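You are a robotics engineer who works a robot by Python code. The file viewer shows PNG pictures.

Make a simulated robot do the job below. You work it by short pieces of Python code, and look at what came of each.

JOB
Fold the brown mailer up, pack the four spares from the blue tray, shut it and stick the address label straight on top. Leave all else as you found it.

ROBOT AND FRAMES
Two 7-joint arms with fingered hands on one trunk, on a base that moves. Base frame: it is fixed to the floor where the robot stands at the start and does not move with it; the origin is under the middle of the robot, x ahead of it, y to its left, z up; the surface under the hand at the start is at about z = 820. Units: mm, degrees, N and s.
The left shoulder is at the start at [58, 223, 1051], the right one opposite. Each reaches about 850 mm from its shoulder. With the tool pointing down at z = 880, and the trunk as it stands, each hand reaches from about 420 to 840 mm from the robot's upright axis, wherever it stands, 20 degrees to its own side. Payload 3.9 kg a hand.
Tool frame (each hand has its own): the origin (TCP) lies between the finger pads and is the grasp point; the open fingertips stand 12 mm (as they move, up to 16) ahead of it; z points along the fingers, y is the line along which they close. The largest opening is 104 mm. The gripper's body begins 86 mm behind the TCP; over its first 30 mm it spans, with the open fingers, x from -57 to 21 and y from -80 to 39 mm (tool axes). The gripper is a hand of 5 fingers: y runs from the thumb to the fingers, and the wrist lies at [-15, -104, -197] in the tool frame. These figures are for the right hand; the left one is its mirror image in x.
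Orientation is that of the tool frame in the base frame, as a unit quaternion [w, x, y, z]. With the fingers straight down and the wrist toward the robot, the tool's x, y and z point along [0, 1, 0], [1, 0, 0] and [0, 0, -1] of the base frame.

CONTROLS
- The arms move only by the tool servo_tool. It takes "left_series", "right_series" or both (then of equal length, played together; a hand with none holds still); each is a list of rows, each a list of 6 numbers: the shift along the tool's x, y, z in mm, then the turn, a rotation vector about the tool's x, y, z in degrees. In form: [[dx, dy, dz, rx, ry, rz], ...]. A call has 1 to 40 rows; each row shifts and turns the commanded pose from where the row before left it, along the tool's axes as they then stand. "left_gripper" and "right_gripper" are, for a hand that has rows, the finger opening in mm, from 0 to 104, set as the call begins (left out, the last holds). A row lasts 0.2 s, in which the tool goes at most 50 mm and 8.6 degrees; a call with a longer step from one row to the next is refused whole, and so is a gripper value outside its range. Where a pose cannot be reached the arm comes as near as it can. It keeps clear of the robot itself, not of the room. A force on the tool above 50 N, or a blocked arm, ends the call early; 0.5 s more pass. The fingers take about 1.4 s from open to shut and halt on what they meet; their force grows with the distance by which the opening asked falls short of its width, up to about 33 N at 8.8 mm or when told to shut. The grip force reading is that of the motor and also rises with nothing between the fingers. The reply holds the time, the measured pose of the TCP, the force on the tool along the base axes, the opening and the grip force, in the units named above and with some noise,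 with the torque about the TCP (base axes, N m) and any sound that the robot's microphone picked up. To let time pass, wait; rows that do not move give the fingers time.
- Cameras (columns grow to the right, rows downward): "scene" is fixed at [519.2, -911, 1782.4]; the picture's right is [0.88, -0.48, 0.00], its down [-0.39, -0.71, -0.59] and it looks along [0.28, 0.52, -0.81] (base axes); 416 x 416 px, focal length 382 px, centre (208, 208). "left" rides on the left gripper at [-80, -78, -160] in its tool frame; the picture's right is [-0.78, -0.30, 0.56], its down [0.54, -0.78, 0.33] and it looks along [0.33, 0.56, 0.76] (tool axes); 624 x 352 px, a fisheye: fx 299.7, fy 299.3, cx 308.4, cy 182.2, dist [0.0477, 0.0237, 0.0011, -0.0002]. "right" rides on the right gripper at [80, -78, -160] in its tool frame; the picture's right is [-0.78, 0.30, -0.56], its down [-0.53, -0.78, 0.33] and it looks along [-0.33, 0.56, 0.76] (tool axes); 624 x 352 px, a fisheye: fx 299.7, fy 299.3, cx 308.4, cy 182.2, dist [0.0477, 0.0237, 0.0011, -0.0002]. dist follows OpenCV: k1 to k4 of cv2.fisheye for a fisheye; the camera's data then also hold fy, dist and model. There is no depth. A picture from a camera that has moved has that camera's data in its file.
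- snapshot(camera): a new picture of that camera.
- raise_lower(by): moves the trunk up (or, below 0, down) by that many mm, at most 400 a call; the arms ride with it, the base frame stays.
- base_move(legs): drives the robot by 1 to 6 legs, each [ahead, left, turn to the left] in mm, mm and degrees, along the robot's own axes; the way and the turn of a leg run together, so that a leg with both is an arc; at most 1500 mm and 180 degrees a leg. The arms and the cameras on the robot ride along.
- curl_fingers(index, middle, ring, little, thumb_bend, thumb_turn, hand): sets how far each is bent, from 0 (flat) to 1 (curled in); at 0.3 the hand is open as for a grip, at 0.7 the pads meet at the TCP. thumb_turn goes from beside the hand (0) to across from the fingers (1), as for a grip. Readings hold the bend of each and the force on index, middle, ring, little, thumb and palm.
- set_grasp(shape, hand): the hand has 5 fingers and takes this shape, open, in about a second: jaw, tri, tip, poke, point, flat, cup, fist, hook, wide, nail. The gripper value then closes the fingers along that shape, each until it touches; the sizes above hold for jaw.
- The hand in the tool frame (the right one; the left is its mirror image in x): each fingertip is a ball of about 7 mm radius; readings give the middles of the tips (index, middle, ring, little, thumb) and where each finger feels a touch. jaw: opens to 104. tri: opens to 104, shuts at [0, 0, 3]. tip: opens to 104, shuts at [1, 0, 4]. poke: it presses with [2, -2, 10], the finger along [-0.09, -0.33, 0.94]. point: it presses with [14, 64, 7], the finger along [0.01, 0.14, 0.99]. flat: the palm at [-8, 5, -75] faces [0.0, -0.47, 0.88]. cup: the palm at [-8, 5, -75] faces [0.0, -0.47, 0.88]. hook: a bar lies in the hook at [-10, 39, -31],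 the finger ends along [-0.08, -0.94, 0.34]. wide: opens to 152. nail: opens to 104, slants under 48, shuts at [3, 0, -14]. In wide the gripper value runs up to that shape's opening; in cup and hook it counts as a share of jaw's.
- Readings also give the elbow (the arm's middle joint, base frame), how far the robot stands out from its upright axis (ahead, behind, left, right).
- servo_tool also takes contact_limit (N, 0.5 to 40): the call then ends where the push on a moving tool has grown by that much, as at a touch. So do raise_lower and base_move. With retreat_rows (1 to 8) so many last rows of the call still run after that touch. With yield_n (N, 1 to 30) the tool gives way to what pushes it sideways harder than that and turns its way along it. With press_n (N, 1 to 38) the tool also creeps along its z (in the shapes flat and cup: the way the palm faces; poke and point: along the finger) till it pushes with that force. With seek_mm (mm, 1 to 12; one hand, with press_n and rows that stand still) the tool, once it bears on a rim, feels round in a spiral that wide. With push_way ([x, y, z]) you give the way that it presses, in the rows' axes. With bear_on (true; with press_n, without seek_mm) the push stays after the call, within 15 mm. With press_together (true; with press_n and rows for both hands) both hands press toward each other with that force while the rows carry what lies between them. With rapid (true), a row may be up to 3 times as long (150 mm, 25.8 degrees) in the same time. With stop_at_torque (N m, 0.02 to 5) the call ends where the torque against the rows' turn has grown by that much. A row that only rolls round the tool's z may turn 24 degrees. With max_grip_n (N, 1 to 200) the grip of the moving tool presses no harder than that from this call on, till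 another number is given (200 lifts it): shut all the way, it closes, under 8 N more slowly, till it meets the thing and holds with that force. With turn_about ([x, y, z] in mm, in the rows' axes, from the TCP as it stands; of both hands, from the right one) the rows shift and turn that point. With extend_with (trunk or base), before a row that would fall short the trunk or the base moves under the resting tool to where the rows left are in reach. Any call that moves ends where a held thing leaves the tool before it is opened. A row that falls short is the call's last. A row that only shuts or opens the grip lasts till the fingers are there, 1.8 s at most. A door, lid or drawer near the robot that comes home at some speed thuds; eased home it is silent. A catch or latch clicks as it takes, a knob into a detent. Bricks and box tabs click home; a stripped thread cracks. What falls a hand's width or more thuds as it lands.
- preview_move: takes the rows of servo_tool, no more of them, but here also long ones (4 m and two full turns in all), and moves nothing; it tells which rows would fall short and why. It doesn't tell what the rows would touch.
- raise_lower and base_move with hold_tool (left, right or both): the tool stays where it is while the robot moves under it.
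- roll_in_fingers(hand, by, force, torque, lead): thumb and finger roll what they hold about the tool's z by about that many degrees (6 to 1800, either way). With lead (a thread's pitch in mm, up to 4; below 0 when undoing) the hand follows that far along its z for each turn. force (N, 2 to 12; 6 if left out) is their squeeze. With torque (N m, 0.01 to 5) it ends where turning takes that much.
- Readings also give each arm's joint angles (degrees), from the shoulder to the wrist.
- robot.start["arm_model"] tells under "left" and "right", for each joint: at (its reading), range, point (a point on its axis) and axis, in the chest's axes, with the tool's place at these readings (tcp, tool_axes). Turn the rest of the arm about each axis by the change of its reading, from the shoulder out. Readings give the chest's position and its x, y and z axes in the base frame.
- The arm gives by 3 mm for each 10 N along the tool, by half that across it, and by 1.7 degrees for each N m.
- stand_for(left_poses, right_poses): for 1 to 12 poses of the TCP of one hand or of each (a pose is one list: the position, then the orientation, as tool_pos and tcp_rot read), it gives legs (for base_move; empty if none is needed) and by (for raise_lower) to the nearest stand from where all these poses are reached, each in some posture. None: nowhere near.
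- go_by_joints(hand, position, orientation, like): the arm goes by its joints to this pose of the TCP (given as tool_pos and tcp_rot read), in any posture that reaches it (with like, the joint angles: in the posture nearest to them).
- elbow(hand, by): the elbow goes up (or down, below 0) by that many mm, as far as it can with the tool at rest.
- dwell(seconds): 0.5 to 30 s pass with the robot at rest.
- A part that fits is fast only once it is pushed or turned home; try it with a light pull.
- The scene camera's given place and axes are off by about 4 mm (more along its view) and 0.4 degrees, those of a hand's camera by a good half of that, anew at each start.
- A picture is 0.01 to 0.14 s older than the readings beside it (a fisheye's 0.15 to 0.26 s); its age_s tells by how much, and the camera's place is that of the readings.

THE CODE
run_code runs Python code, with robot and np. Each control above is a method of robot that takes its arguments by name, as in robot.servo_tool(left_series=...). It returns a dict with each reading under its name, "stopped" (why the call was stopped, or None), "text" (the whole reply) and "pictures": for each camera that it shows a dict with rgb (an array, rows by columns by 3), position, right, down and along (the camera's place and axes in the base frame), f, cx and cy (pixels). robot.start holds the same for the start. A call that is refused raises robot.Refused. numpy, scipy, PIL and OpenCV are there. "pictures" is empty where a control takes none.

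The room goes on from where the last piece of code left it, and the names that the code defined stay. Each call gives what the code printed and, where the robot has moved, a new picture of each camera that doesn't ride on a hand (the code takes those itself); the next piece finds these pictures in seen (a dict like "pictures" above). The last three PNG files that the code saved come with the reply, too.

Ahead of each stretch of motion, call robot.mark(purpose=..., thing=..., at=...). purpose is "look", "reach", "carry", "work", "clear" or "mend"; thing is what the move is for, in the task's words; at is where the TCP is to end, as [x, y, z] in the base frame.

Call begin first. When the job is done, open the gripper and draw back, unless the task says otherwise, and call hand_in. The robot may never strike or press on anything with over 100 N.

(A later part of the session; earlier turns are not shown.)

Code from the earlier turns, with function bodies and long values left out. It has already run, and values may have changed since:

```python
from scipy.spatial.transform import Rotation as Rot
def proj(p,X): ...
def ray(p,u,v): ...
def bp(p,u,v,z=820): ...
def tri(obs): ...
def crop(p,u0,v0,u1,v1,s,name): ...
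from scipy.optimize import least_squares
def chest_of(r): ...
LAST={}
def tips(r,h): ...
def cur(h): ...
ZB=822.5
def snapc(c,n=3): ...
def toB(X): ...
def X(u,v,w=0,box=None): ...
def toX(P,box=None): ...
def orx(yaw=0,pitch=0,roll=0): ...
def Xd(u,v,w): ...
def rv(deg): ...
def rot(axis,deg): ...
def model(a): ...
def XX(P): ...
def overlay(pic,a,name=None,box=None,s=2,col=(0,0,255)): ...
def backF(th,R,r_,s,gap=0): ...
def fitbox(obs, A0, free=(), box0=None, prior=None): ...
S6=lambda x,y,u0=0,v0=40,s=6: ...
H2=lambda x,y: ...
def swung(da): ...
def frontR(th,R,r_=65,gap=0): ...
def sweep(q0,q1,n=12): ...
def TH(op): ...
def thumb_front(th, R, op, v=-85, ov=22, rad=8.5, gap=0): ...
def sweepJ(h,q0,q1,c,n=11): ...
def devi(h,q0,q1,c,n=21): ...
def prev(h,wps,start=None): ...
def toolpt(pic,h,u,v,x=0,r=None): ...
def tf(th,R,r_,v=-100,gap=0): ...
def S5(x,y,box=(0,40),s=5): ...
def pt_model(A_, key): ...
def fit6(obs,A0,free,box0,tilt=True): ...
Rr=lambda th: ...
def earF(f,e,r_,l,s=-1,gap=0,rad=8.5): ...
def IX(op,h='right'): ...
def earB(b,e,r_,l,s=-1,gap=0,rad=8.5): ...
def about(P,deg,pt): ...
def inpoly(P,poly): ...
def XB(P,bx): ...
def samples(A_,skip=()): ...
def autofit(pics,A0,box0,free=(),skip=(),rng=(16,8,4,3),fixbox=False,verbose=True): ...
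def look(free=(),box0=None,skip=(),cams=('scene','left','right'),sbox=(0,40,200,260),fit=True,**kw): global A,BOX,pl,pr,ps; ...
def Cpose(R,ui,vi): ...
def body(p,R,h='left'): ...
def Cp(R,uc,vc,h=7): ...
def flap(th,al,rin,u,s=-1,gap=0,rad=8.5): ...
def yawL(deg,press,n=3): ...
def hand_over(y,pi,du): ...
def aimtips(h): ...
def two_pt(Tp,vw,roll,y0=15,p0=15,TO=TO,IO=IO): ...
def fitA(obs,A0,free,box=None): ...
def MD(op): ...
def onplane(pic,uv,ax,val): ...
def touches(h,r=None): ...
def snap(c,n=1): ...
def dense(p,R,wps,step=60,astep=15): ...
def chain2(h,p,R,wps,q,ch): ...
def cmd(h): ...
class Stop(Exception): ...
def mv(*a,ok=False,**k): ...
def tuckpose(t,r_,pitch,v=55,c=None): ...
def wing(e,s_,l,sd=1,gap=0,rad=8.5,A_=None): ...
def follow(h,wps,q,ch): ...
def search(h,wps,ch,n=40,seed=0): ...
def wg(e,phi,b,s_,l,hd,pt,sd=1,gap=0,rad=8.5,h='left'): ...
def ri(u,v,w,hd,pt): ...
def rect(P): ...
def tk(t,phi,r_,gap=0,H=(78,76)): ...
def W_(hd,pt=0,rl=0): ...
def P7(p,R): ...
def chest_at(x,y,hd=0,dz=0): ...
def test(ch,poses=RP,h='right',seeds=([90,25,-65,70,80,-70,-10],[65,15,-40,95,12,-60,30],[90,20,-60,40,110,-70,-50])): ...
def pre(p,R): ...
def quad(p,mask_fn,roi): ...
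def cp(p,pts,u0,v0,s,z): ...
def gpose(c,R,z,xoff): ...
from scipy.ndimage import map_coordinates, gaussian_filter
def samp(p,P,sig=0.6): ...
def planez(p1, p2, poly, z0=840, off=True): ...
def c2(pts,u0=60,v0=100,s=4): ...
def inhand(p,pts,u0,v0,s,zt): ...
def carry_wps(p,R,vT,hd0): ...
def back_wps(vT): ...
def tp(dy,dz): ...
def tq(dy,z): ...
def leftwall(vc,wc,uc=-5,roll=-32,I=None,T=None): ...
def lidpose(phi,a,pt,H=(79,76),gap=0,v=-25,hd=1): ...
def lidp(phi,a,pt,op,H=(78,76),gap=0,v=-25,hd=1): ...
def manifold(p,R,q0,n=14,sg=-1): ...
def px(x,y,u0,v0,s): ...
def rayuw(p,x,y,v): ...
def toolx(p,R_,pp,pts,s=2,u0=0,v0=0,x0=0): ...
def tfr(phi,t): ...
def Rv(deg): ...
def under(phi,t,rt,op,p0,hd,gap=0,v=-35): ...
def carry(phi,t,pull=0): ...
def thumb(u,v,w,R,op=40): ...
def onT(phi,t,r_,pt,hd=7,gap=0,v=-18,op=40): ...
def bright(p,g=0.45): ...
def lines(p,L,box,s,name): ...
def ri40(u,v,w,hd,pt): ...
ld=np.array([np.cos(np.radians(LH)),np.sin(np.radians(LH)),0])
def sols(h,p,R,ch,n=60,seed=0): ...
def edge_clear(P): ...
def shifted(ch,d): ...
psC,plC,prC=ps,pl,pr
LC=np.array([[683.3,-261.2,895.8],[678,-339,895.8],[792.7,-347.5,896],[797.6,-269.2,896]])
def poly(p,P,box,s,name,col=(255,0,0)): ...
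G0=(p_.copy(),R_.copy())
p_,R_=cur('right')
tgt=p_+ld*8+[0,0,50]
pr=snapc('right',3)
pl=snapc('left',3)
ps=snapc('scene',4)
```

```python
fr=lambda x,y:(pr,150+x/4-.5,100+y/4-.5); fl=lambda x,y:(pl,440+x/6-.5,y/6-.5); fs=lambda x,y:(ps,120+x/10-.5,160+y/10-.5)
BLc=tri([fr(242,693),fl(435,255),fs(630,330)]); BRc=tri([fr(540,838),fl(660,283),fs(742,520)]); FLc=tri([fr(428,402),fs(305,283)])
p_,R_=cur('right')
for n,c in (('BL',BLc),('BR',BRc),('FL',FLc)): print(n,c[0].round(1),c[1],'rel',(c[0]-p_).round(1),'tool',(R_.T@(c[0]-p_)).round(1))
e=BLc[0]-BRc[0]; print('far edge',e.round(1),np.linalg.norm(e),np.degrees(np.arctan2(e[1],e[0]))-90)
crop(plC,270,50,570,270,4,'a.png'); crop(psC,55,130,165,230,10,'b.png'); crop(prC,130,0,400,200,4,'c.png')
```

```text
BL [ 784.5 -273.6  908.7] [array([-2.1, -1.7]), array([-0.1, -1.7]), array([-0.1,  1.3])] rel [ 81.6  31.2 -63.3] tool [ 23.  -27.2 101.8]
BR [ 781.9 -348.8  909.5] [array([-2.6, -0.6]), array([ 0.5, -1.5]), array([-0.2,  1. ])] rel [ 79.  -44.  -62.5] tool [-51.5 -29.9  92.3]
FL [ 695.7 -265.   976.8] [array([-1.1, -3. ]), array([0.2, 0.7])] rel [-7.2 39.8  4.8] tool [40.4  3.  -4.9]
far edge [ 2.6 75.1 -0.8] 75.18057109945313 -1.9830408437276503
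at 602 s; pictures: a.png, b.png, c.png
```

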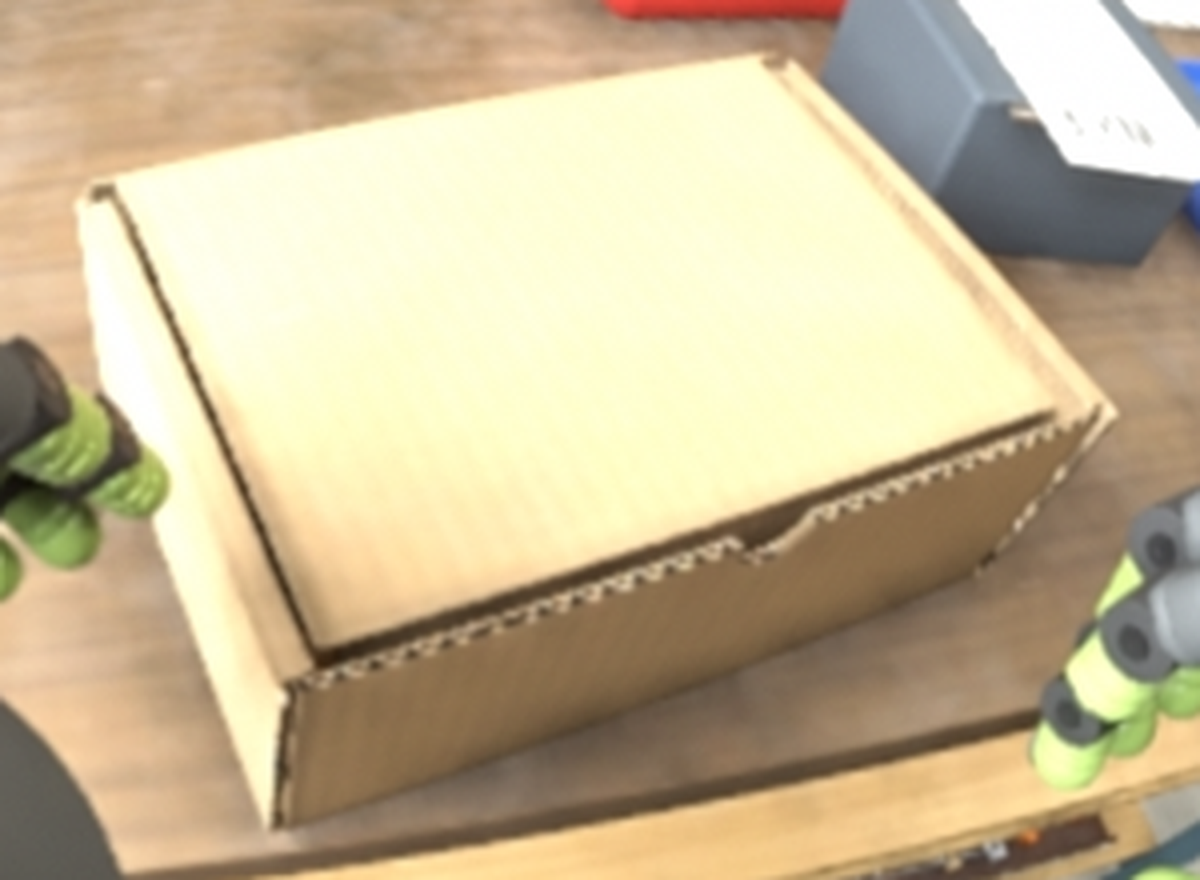

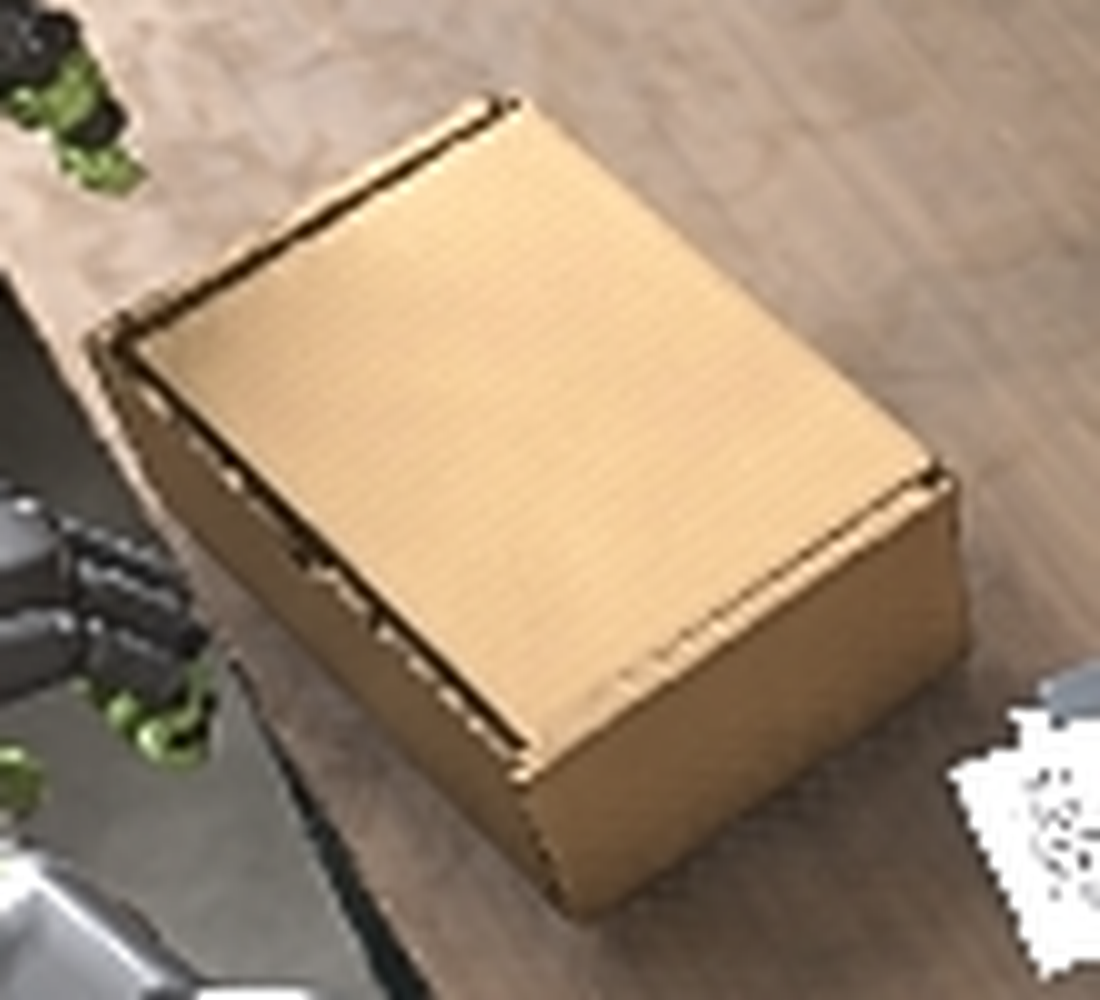

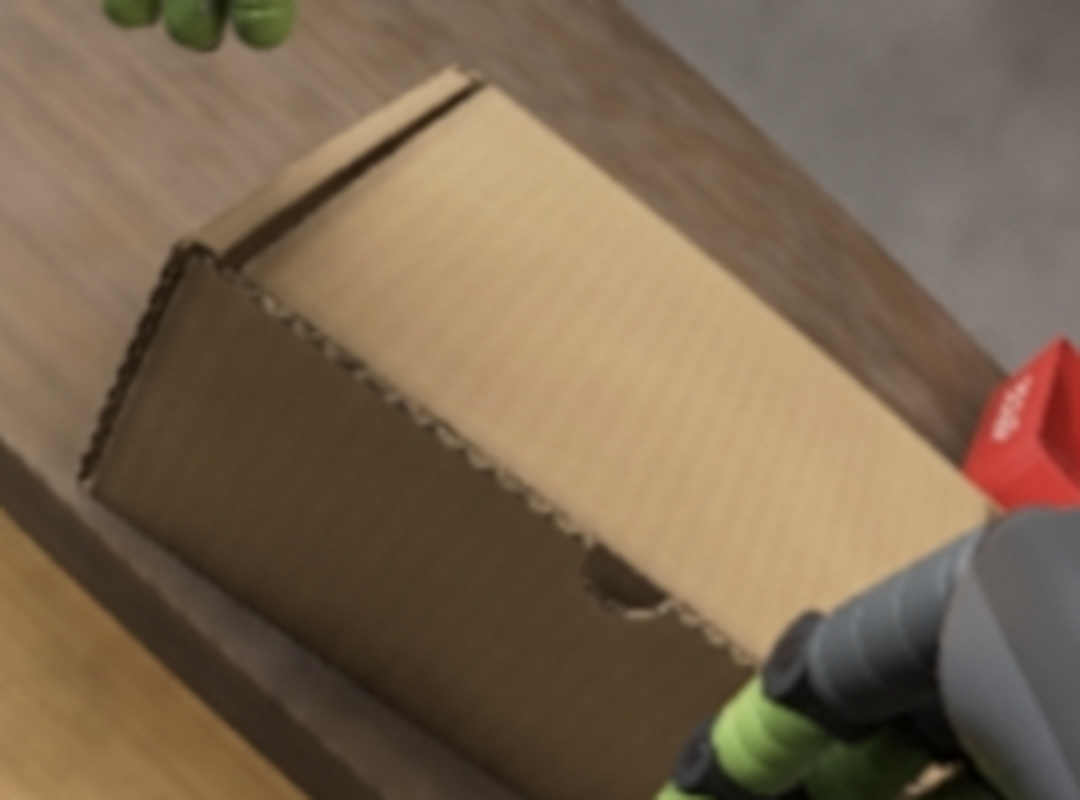

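```python
gl=lambda x,y:(plC,270+x/4-.5,50+y/4-.5); gs=lambda x,y:(psC,55+x/10-.5,130+y/10-.5)
cl=[(318,648),(1050,408),(760,57),(115,184)]; cs=[(135,348),(530,738),(930,467),(522,102)]
T=np.array([tri([gl(*a),gs(*b)])[0] for a,b in zip(cl,cs)]); print(toX(T).round(1))
zz=[897.,897.,900.5,900.5]
for nm,g,c in (('left',gl,cl),('scene',gs,cs)):
    Q=toX(np.array([bp(*g(*a),z) for a,z in zip(c,zz)])); print(nm,Q.round(1).tolist(),'centre',Q.mean(0).round(1),'yaw',np.degrees(np.arctan2(*( (Q[2]+Q[3]-Q[0]-Q[1])[[1,0]]))).round(2),np.degrees(np.arctan2(-(Q[0]+Q[3]-Q[1]-Q[2])[0],(Q[0]+Q[3]-Q[1]-Q[2])[1])).round(2))
r=LAST['r']; ch=chest_of(r)
def ldab(u,v,w,hd=-90,op=24,roll=0):
    I=np.array([-6.3,op/2+7.3,4.]); Tt=np.array([0,-(op/2+7.5),3.])
    def f(x):
        R=orx(x[0],x[1],roll); d=R@(I-Tt); return [d@Xd(np.sin(np.radians(-hd)),np.cos(np.radians(-hd)),0),d[2]]
    x=least_squares(f,[hd,0.]).x; R=orx(x[0],x[1],roll)
    return (X(u,v,w)-R@((I+Tt)/2),R)
for hd in (-90,-65):
    S=[ldab(60,70,150,hd*0.6),ldab(52,0,110,hd),ldab(52,0,84,hd),ldab(-40,0,82,hd)]
    prev('left',S); chain2('left',*cur('left'),S,np.array(r['left_joint angles']),ch)
```

```text
[[ -66.7  106.2   75.5]
 [ -66.4 -104.1   73.9]
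 [  79.9 -107.2   79.7]
 [  80.5  107.3   80.1]]
left [[-66.4, 105.9, 74.5], [-68.1, -103.0, 74.5], [81.2, -109.1, 78.0], [80.8, 106.4, 78.0]] centre [ 6.9  0.  76.2] yaw -1.09 -0.18
scene [[-66.2, 107.3, 74.5], [-65.1, -104.1, 74.5], [81.3, -105.5, 78.0], [82.9, 111.0, 78.0]] centre [ 8.2  2.2 76.2] yaw 0.46 -0.06
every row is in reach
left fingertips at the last pose, as now bent (base frame): [[598.0, -133.0, 906.0], [613.0, -126.0, 906.0], [628.0, -120.0, 910.0], [641.0, -112.0, 926.0], [560.0, -35.0, 904.0]]
0 [660.  11. 976.] [102  33 -68  57  93 -74 -22] 0.0 0.0 elb [ 286.   96. 1071.] wr [ 572.   78. 1171.]
1 [671. -60. 936.] [101  15 -64  30 103 -88 -65] 0.0 0.0 elb [ 345.   13. 1067.] wr [ 640.   46. 1131.]
2 [671. -60. 910.] [ 98  16 -64  32 103 -85 -65] 0.0 0.0 elb [ 343.   19. 1051.] wr [ 640.   46. 1105.]
3 [583. -84. 908.] [ 90  35 -64  75 103 -80 -43] 0.0 0.0 elb [ 273.  106. 1015.] wr [ 551.   22. 1103.]
every row is in reach
left fingertips at the last pose, as now bent (base frame): [[617.0, -121.0, 906.0], [628.0, -108.0, 906.0], [639.0, -96.0, 910.0], [647.0, -83.0, 926.0], [541.0, -48.0, 904.0]]
0 [659.  11. 976.] [103  36 -72  66  84 -71   0] 0.0 0.0 elb [ 275.  107. 1074.] wr [ 557.   53. 1171.]
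1 [671. -59. 936.] [ 97  27 -68  57  94 -72 -28] 0.0 0.0 elb [ 309.   71. 1049.] wr [ 597.   24. 1131.]
2 [671. -59. 910.] [ 95  28 -69  58  94 -70 -28] 0.0 0.0 elb [ 306.   73. 1036.] wr [ 597.   24. 1105.]
3 [582. -83. 908.] [ 91  42 -69  89  91 -68 -11] 0.0 0.0 elb [ 246.  130. 1024.] wr [ 509.   -0. 1103.]
at 602 s; pictures: scene
```

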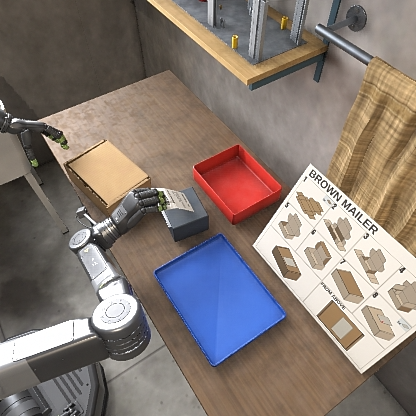

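```python
p_,R_=cur('right'); Rz=lambda d:Rot.from_euler('z',d,degrees=True).as_matrix()
RP=Rz(18.0)@R_
tgt=X(-18,2,152)
S=[(p_+(tgt-p_)*0.2+[0,0,12],Rz(3)@R_),(p_+(tgt-p_)*0.75+[0,0,10],Rz(14)@R_),(tgt,RP,3)]
prev('right',S)
robot.mark(purpose='carry',thing='address label',at=X(-35,2,108).round().tolist())
mv(right=S,step=32,start={'right':cmd('right')})
print(LAST['r'].get('right_touch'))
pr=snapc('right',4); pl=snapc('left',4); ps=snapc('scene',6)
def lidw(u): return 74.7+(u+67)*4.8/147
TG=XX(np.array([[u,v,lidw(u)] for u,v in ((-52.5,38),(-52.5,-38),(62.5,-38),(62.5,38))]))
LD=XX(np.array([[u,v,lidw(u)] for u,v in ((-67,107),(-67,-107),(81,-107),(81,107))]))
poly(pr,[TG,LD],(100,130,410,352),4,'r.png'); poly(pl,[TG,LD],(280,10,580,240),4,'l.png'); poly(ps,[TG,LD],(55,125,165,225),10,'s.png')
```

```text
every row is in reach
right fingertips at the last pose, as now bent (base frame): [[607.0, -68.0, 979.0], [613.0, -84.0, 979.0], [614.0, -101.0, 977.0], [612.0, -120.0, 982.0], [605.0, -76.0, 970.0]]
cmd offset right [2.5 1.6 0.8 0.1 0.4 0.1]
t 604.2 stopped: None
  right pos [602.  -76.6 972.6] B [-153.2 -134.6  150.1] F [0.0, 0.4, 0.1] T [-0.02, 0.0, 0.0] w 0.0 ff [6.6, 3.4, 0.0, 0.1, 10.1, 0.1] q [100, -1, -108, 93, -17, -91, 109] elb [476.5, -461.7, 1045.7]
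  extra {'right_touch': [[7.1, 2.4, 3.5], [-11.4, 1.9, 3.0], None, None, [0.2, 0.5, 3.0]], "right joints allow a turn about the tool's z of": [90.0, -130.0], 'stops so far': 1}
   err right [ 1.6  1.2 -1.9] 0.8
[[7.1, 2.4, 3.5], [-11.4, 1.9, 3.0], None, None, [0.2, 0.5, 3.0]]
at 604 s; pictures: scene, r.png, l.png, s.png
```

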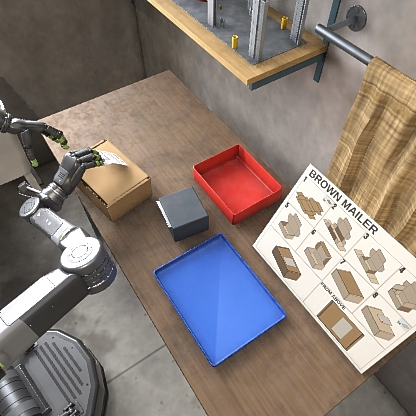

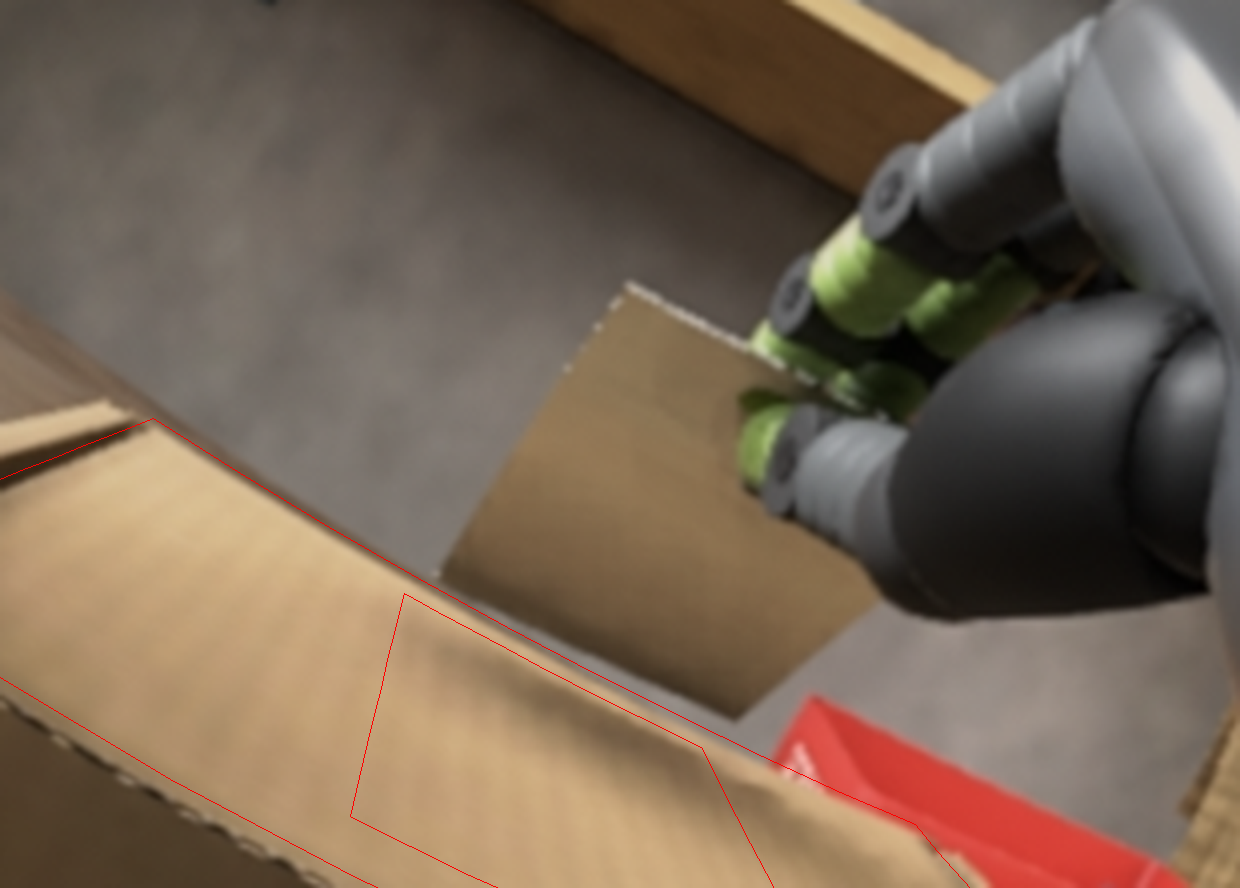

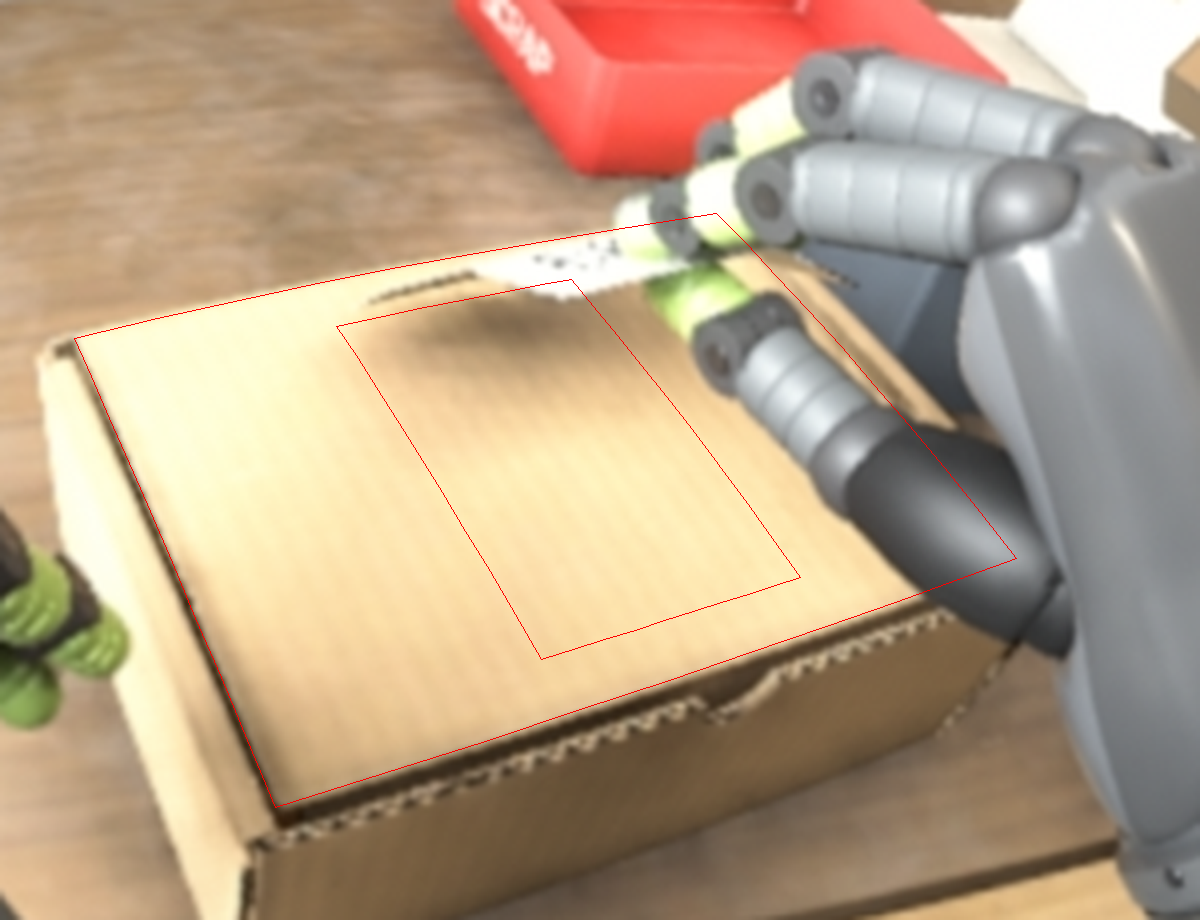

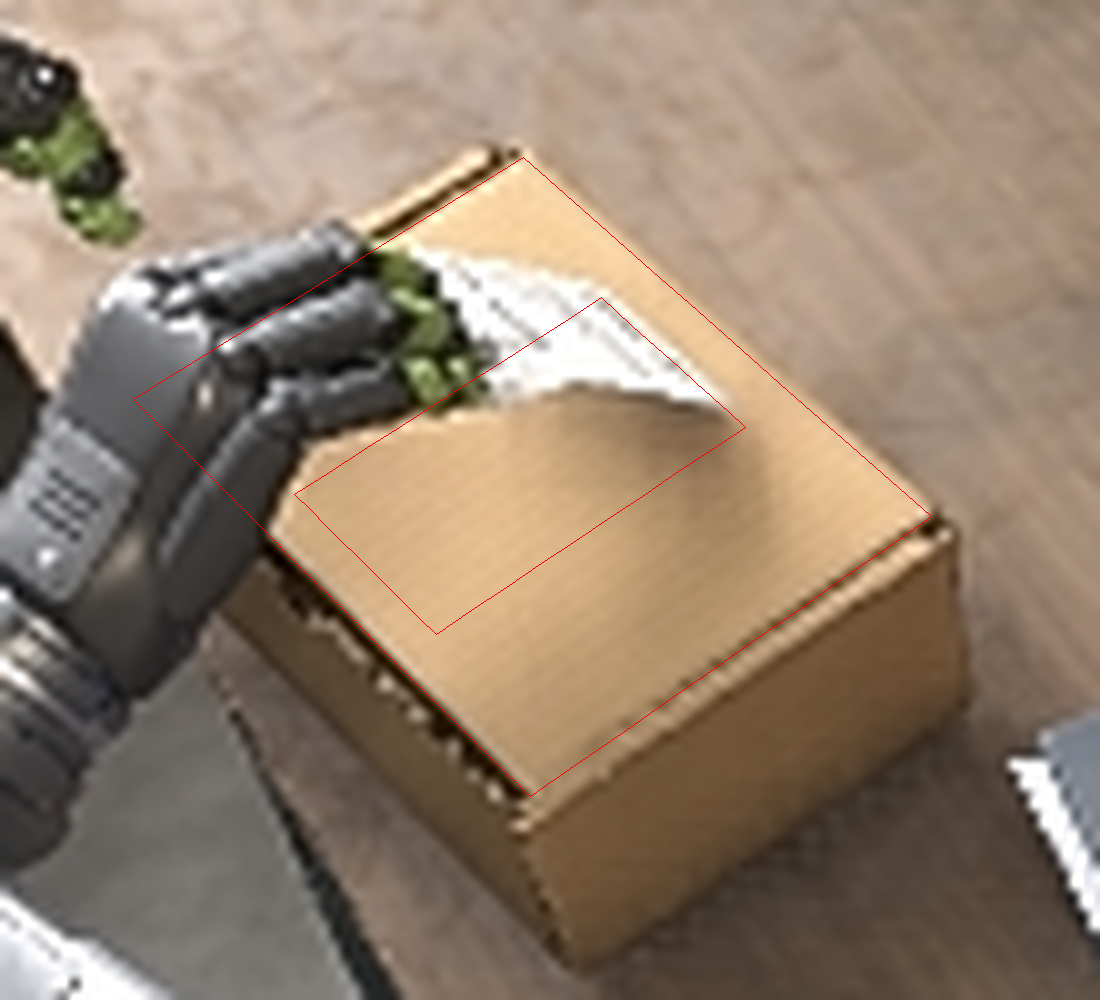

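```python
fr=lambda x,y:(pr,100+x/4-.5,130+y/4-.5); fl=lambda x,y:(pl,280+x/4-.5,10+y/4-.5); fs=lambda x,y:(ps,55+x/10-.5,125+y/10-.5)
OBS=[('FL',fr(627,283)),('BL',fr(440,576)),('BR',fr(737,720)),('BL',fl(368,303)),('FL',fl(560,298)),('FR',fl(860,287)),('BR',fs(733,411)),('BL',fs(592,281))]
def corners(x):
    e=np.array([-np.sin(np.radians(x[6])),np.cos(np.radians(x[6])),np.radians(x[7])])*x[8]/2
    return dict(FL=x[:3]+e,FR=x[:3]-e,BL=x[3:6]+e,BR=x[3:6]-e),e/np.linalg.norm(e)
def f(x):
    c,e=corners(x); out=[(proj(p,XX(c[n]))-[u,v])*(1.5 if p is ps else 1) for n,(p,u,v) in OBS]
    return np.r_[np.concatenate(out),(x[3:6]-x[:3])@e*2,(x[8]-76)*.5]
s=least_squares(f,[-28,0,154,62,0,88,0,0,76.]); print(s.x.round(1),s.fun.round(1))
p_,R_=cur('right'); print(toX(p_).round(1),'hand heading',np.degrees(np.arctan2(-R_[0,0],R_[1,0])).round(1),'at grip',np.degrees(np.arctan2(-G0[1][0,0],G0[1][1,0])).round(1),'roll',np.degrees(R_[2,0]).round(1),np.degrees(G0[1][2,0]).round(1))
print(np.linalg.norm(s.x[3:6]-s.x[:3]))
```

```text
[-30.5   3.4 153.5  56.9  -3.1  88.4  -4.8   0.7  72.3] [-0.5  0.2  1.8 -1.8 -0.8  2.1 -1.8 -0.9  0.1  2.1  0.5 -2.8 -1.9  1.9
  0.9  1.1  0.  -1.8]
[-16.1   2.8 150.1] hand heading 22.9 at grip 5.6 roll -0.3 0.1
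109.20158726706994
at 604 s; pictures: none, as the robot has not moved
```

```python
S=[ldab(-20,125,135,-22,roll=-18),ldab(55,80,125,-66)]
prev('left',S)
robot.mark(purpose='reach',thing='far end of the address label',at=ldab(51,0,85,-78)[0].round().tolist())
mv(left=S,left_gripper=24)
pr=snapc('right',8); pl=snapc('left',8); ps=snapc('scene',8)
poly(pl,[TG,LD],(250,0,624,352),3,'l.png'); crop(pr,180,170,380,330,6,'r.png')
print(toX(pl['position']))
```

```text
every row is in reach
left fingertips at the last pose, as now bent (base frame): [[687.0, -20.0, 949.0], [698.0, -7.0, 949.0], [709.0, 4.0, 953.0], [718.0, 17.0, 969.0], [612.0, 55.0, 948.0]]
t 606.5 stopped: None
  left pos [653.4  18.2 951.9] B [-93.6 -44.7 129.4] F [-0.7, 0.3, 0.1] T [0.01, -0.02, -0.03] w 24.0 ff [0.0, 0.0, 0.1, 0.1, 0.0, 0.1] q [98, 32, -63, 52, 96, -79, -38] elb [290.2, 94.0, 1058.7]
  extra {'right_touch': [[6.6, 2.0, 3.8], [-11.8, 1.3, 2.8], None, None, [0.2, 1.0, 3.4]], "left joints allow a turn about the tool's z of": [20.0, -150.0], 'stops so far': 1}
   err left [ 0.7 -0.6  0.9] 0.2
[-51.60118318 106.59061739 284.01337875]
at 607 s; pictures: scene, l.png, r.png
```

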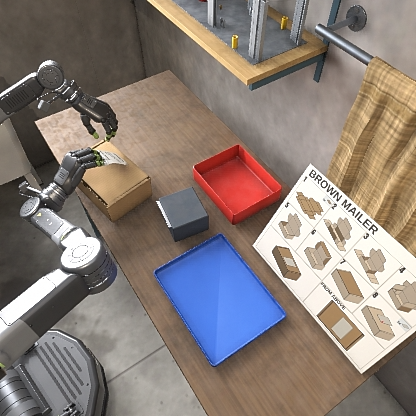

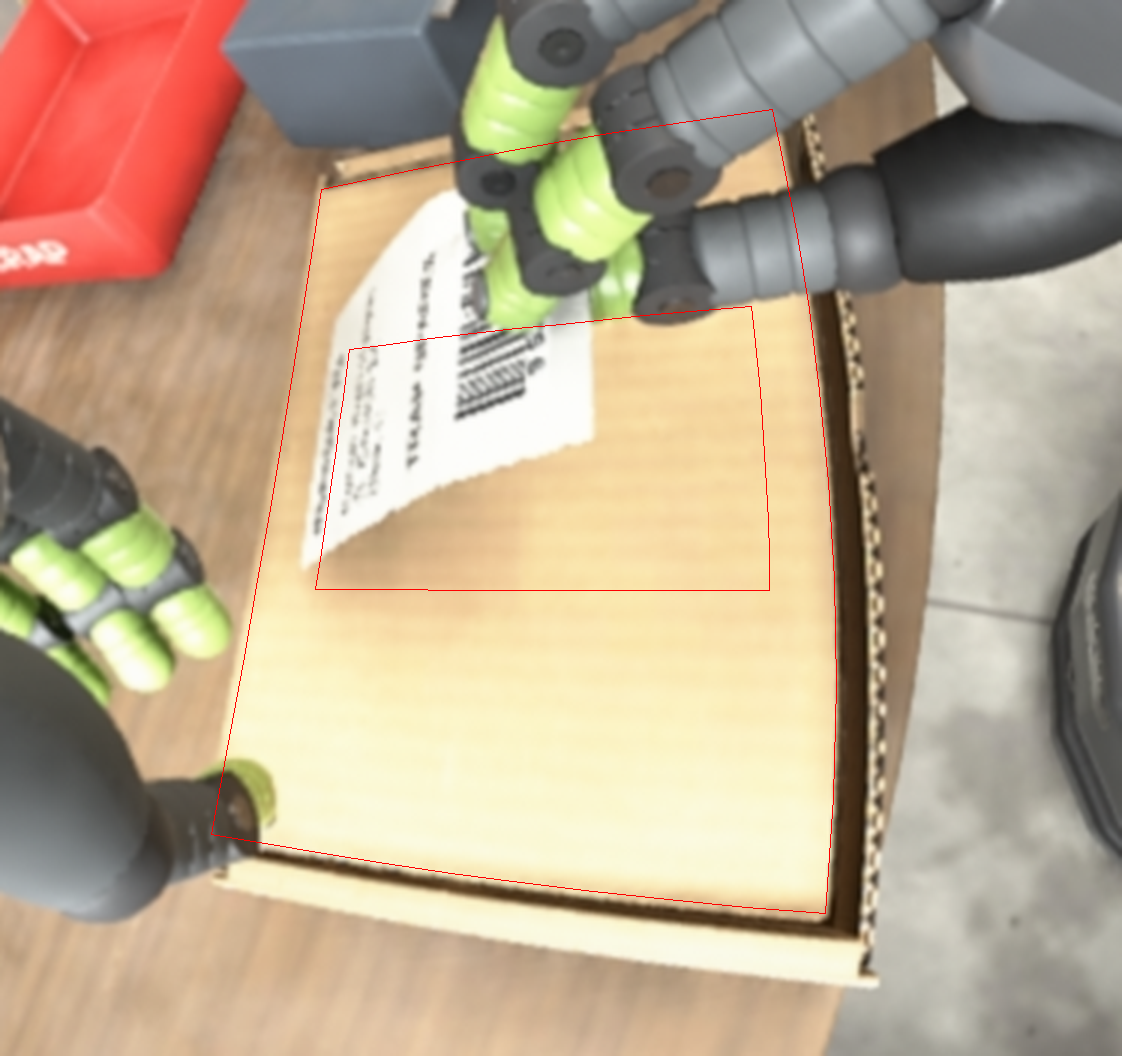

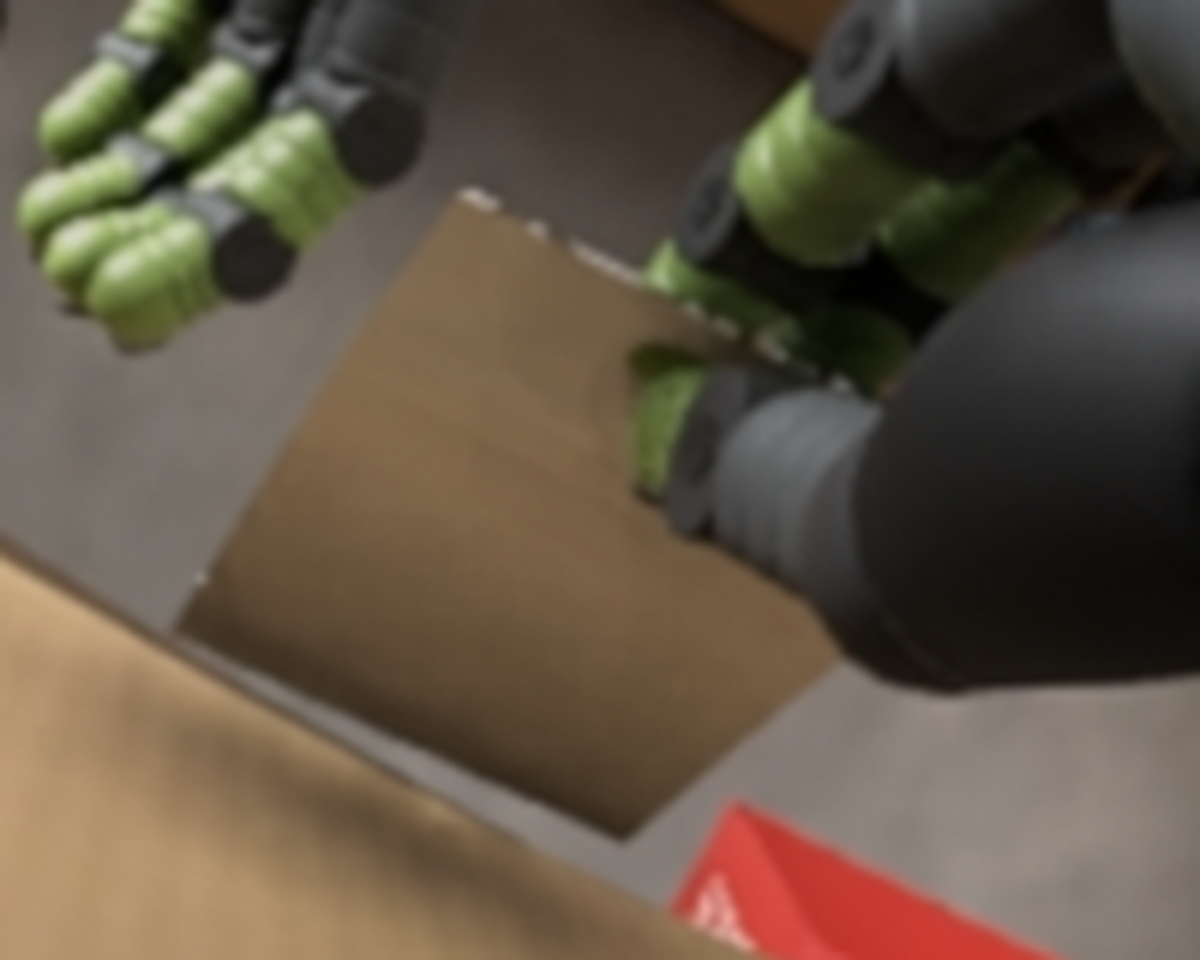

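```python
fr=lambda x,y:(pr,180+x/6-.5,170+y/6-.5); fl=lambda x,y:(pl,250+x/3-.5,y/3-.5)
def edge_pts(p,a,b,chan,n=30,rg=3):
    I=gaussian_filter(chan(p['rgb'].astype(float)),0.7); a=np.array(a,float); b=np.array(b,float); out=[]
    for Pw in np.linspace(a,b,n):
        uv=proj(p,XX(Pw)); tv=proj(p,XX(Pw+(b-a)*.01))-uv; tv/=np.linalg.norm(tv); nv=np.array([-tv[1],tv[0]])
        s=np.arange(-rg,rg+.01,.1); q=uv+s[:,None]*nv
        pr_=np.mean([map_coordinates(I,[q[:,1]+k*tv[1],q[:,0]+k*tv[0]],order=3) for k in (-1,0,1)],0); g=np.abs(np.gradient(pr_)); j=np.argmax(g)
        if 2<j<len(s)-3: out.append(q[j])
    return np.array(out)
def line_on(p,uv,w):
    P=toX(np.array([bp(p,u,v,ZB+w) for u,v in uv])); c=P.mean(0); d=np.linalg.svd(P-c)[2][0]; d*=np.sign(d[np.argmax(np.abs(d))])
    return c.round(1),round(np.degrees(np.arctan2(-d[0],d[1]) if abs(d[1])>.7 else np.arctan2(d[1],d[0])),2),len(P),np.std((P-c)@[-d[1],d[0],0]).round(2)
OBS=[('FL',fr(462,192)),('BL',fr(172,632)),('BR',fr(625,842)),('BL',fl(301,571)),('FL',fl(594,438)),('BR',fl(335,324)),('BR',fs(733,411)),('BL',fs(592,281))]
OBS=[(n,(ps if p is not pr and p is not pl else p,u,v)) for n,(p,u,v) in OBS]
s=least_squares(f,[-28,0,154,62,0,88,0,0,76.]); print(s.x.round(1),s.fun.round(1)); c,e=corners(s.x)
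blue=lambda I:I[...,2]; lum=lambda I:I.sum(-1)
Bl=toX(bp(*fl(301,571),ZB+88)); Br=toX(bp(*fl(335,324),ZB+88)); print(Bl,Br)
print('far',line_on(pl,edge_pts(pl,Bl+(Br-Bl)*.08,Bl+(Br-Bl)*.92,blue),88))
Fl=toX(bp(*fl(594,432),ZB+154)); Fr=toX(bp(*fl(589,325),ZB+154))
print('near',line_on(pl,edge_pts(pl,Fl,Fr,blue),154))
print('lid back',line_on(pl,edge_pts(pl,(80.5,70,79.5),(80.5,-95,79.5),lum),79.5))
print('lid front',line_on(pl,edge_pts(pl,(-67,95,74.7),(-67,-30,74.7),lum),74.7))
# roll of the far edge from the right camera
a=toX(bp(*fr(172,632),ZB+88)); 
d0=ray(*fr(172,632)); d1=ray(*fr(625,842)); cam=toX(pr['position'])
for d in (d0,d1):
    db=toX(pr['position']+d)-cam; print((cam+db*(60-cam[0])/db[0]).round(1))
```

```text
[-26.2   0.5 155.6  62.8  -3.3  87.1  -0.7  -2.3  75.8] [-0.  -0.1 -0.7 -1.5 -0.8 -0.6  1.1 -0.6  0.   0.1  0.8 -0.4  2.   0.1
  2.   1.   0.1 -0.1]
[62.67420347 35.97688666 88.        ] [ 63.46861492 -41.4227245   88.        ]
far (array([63.4, -2.8, 88. ]), np.float64(1.28), 30, np.float64(0.75))
near (array([-25.5,  27. , 154. ]), np.float64(1.12), 30, np.float64(0.06))
lid back (array([ 82.5, -27.3,  79.5]), np.float64(-0.4), 25, np.float64(0.66))
lid front (array([-67.5,  32.5,  74.7]), np.float64(-0.17), 30, np.float64(0.08))
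[60.  33.7 85.3]
[ 60.  -41.4  88.9]
at 607 s; pictures: none, as the robot has not moved
```

```python
p_,R_=cur('right'); b=toX(p_); ux=Xd(1,0,0)/np.linalg.norm(Xd(1,0,0))
RQ=Rz(0.4)@Rot.from_rotvec(np.radians(2.7)*ux).as_matrix()@R_
vv=b[1]+0.3
S=[(X(-16.5,vv,146),RQ,2),(X(-17,vv,141),RQ),(X(-23,vv,132),RQ),(X(-28.5,vv,123),RQ),(X(-32,vv,116),RQ)]
robot.mark(purpose='carry',thing='address label',at=S[-1][0].round().tolist())
mv(right=S,contact_limit=3,ok=True)
print(LAST['r'].get('right_touch'),toX(cur('right')[0]).round(1))
pr=snapc('right',6); pl=snapc('left',8); ps=snapc('scene',6)
poly(pl,[TG,LD],(250,0,624,352),3,'l.png'); poly(pr,[TG,LD],(100,130,410,352),4,'r.png'); poly(ps,[TG,LD],(55,125,165,225),10,'s.png')
```

```text
t 608.6 stopped: None
  right pos [585.  -81.4 940.3] B [-170.5 -137.8  117.8] F [-0.6, -0.4, 0.0] T [0.01, 0.01, 0.0] w 0.0 ff [6.8, 3.1, 0.0, 0.0, 10.0, 0.0] q [93, -1, -108, 93, -23, -94, 110] elb [473.0, -460.4, 1012.1]
  extra {'right_touch': [[7.4, 1.7, 3.4], [-11.0, 0.8, 2.7], None, None, [0.1, -0.1, 3.0]], "right joints allow a turn about the tool's z of": [90.0, -130.0], 'stops so far': 1}
   err right [-1.7 -0.7  1.8] 0.3
[[7.4, 1.7, 3.4], [-11.0, 0.8, 2.7], None, None, [0.1, -0.1, 3.0]] [-33.8   2.6 117.8]
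at 609 s; pictures: scene, l.png, r.png, s.png
```

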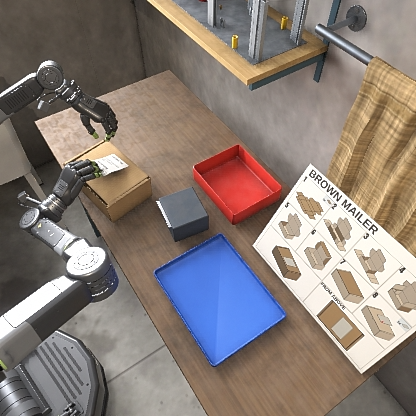

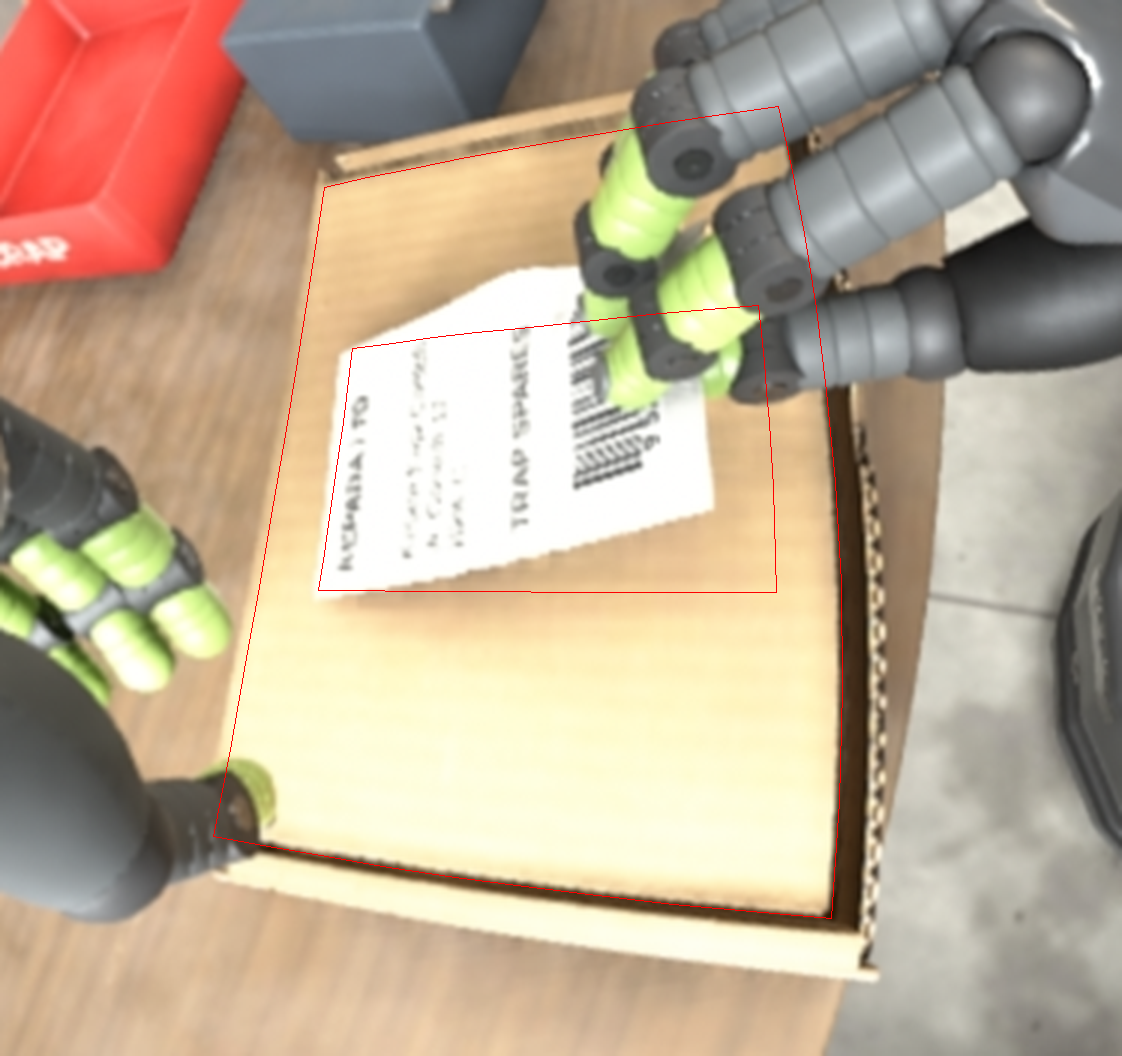

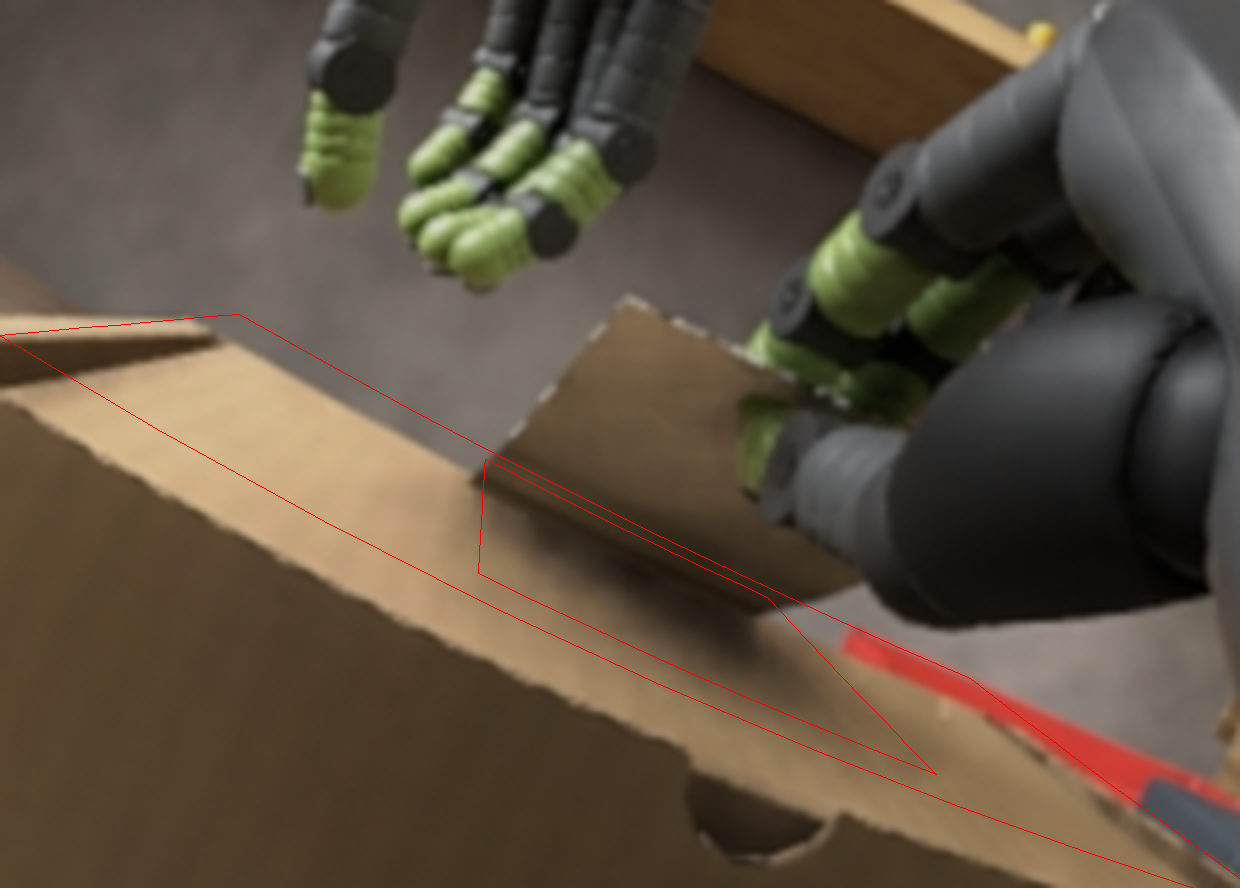

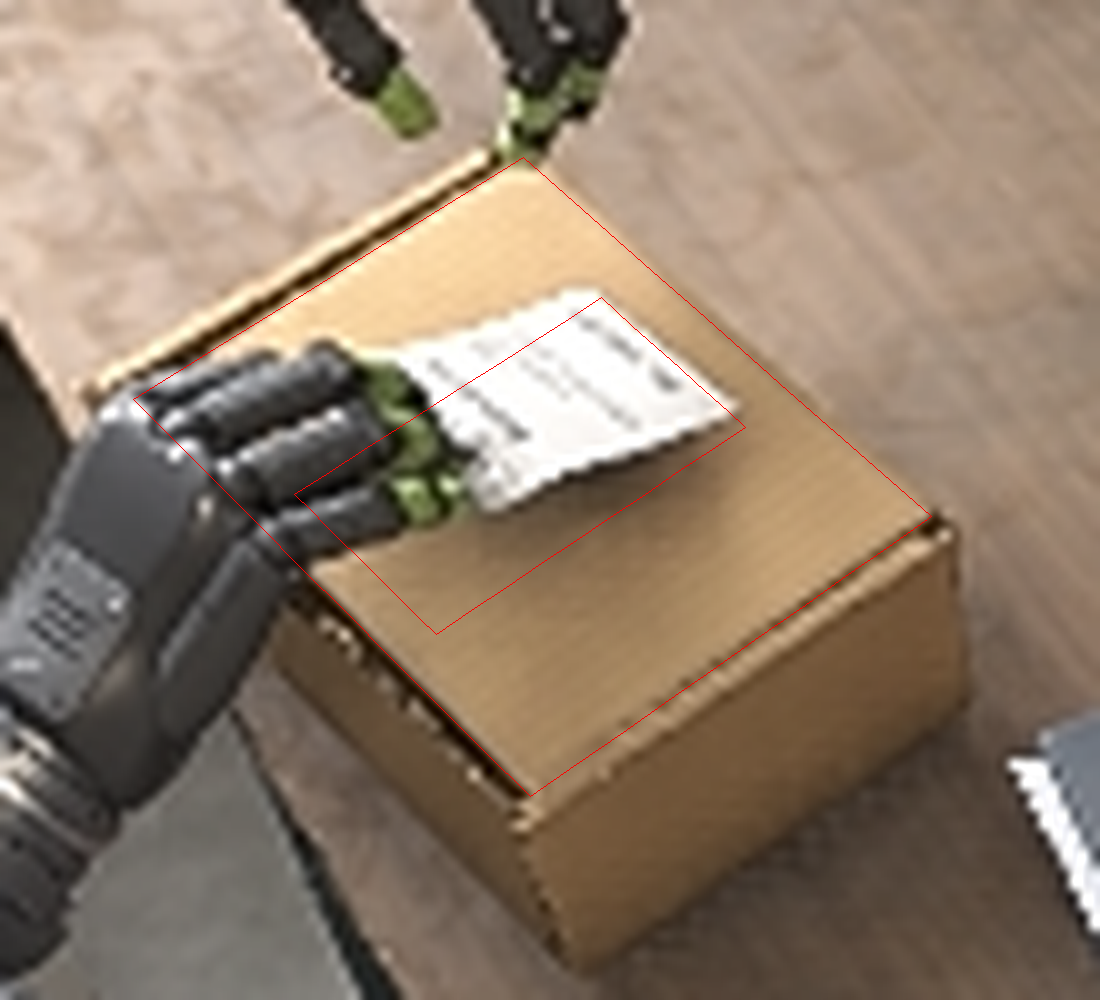

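```python
def meas(wl=78.):
    Bl=toX(bp(*fl(313,600),ZB+wl)); Br=toX(bp(*fl(340,355),ZB+wl)); print(Bl.round(1),Br.round(1))
    print('far',line_on(pl,edge_pts(pl,Bl+(Br-Bl)*.08,Bl+(Br-Bl)*.92,blue),wl))
meas(78); 
Fl=toX(bp(*fl(714,503),ZB+121)); Fr=toX(bp(*fl(703,405),ZB+121)); print(toX(bp(*fl(714,510),ZB+121)))
print('near',line_on(pl,edge_pts(pl,Fl,Fr,blue),121))
print('lid back',line_on(pl,edge_pts(pl,(83,70,79),(83,-95,79),lum),79))
print('lid front',line_on(pl,edge_pts(pl,(-66,95,74.7),(-66,-10,74.7),lum),74.7))
print('lid left',line_on(pl,edge_pts(pl,(-55,107,75),(55,107,78.5),lum),77))
crop(pl,330,90,510,220,7,'l.png')
```

```text
[64.3 40.5 78. ] [ 67.1 -36.8  78. ]
far (array([65.7,  1.8, 78. ]), np.float64(2.33), 30, np.float64(0.18))
[-41.1610547   36.98811828 121.        ]
near (array([-40.5,  25.4, 121. ]), np.float64(3.79), 30, np.float64(0.09))
lid back (array([ 84.3, -12.8,  79. ]), np.float64(-0.42), 30, np.float64(0.43))
lid front (array([-66.1,  42.5,  74.7]), np.float64(-0.06), 30, np.float64(0.08))
lid left (array([-13.3, 106.3,  77. ]), np.float64(0.4), 21, np.float64(0.58))
at 609 s; pictures: l.png
```

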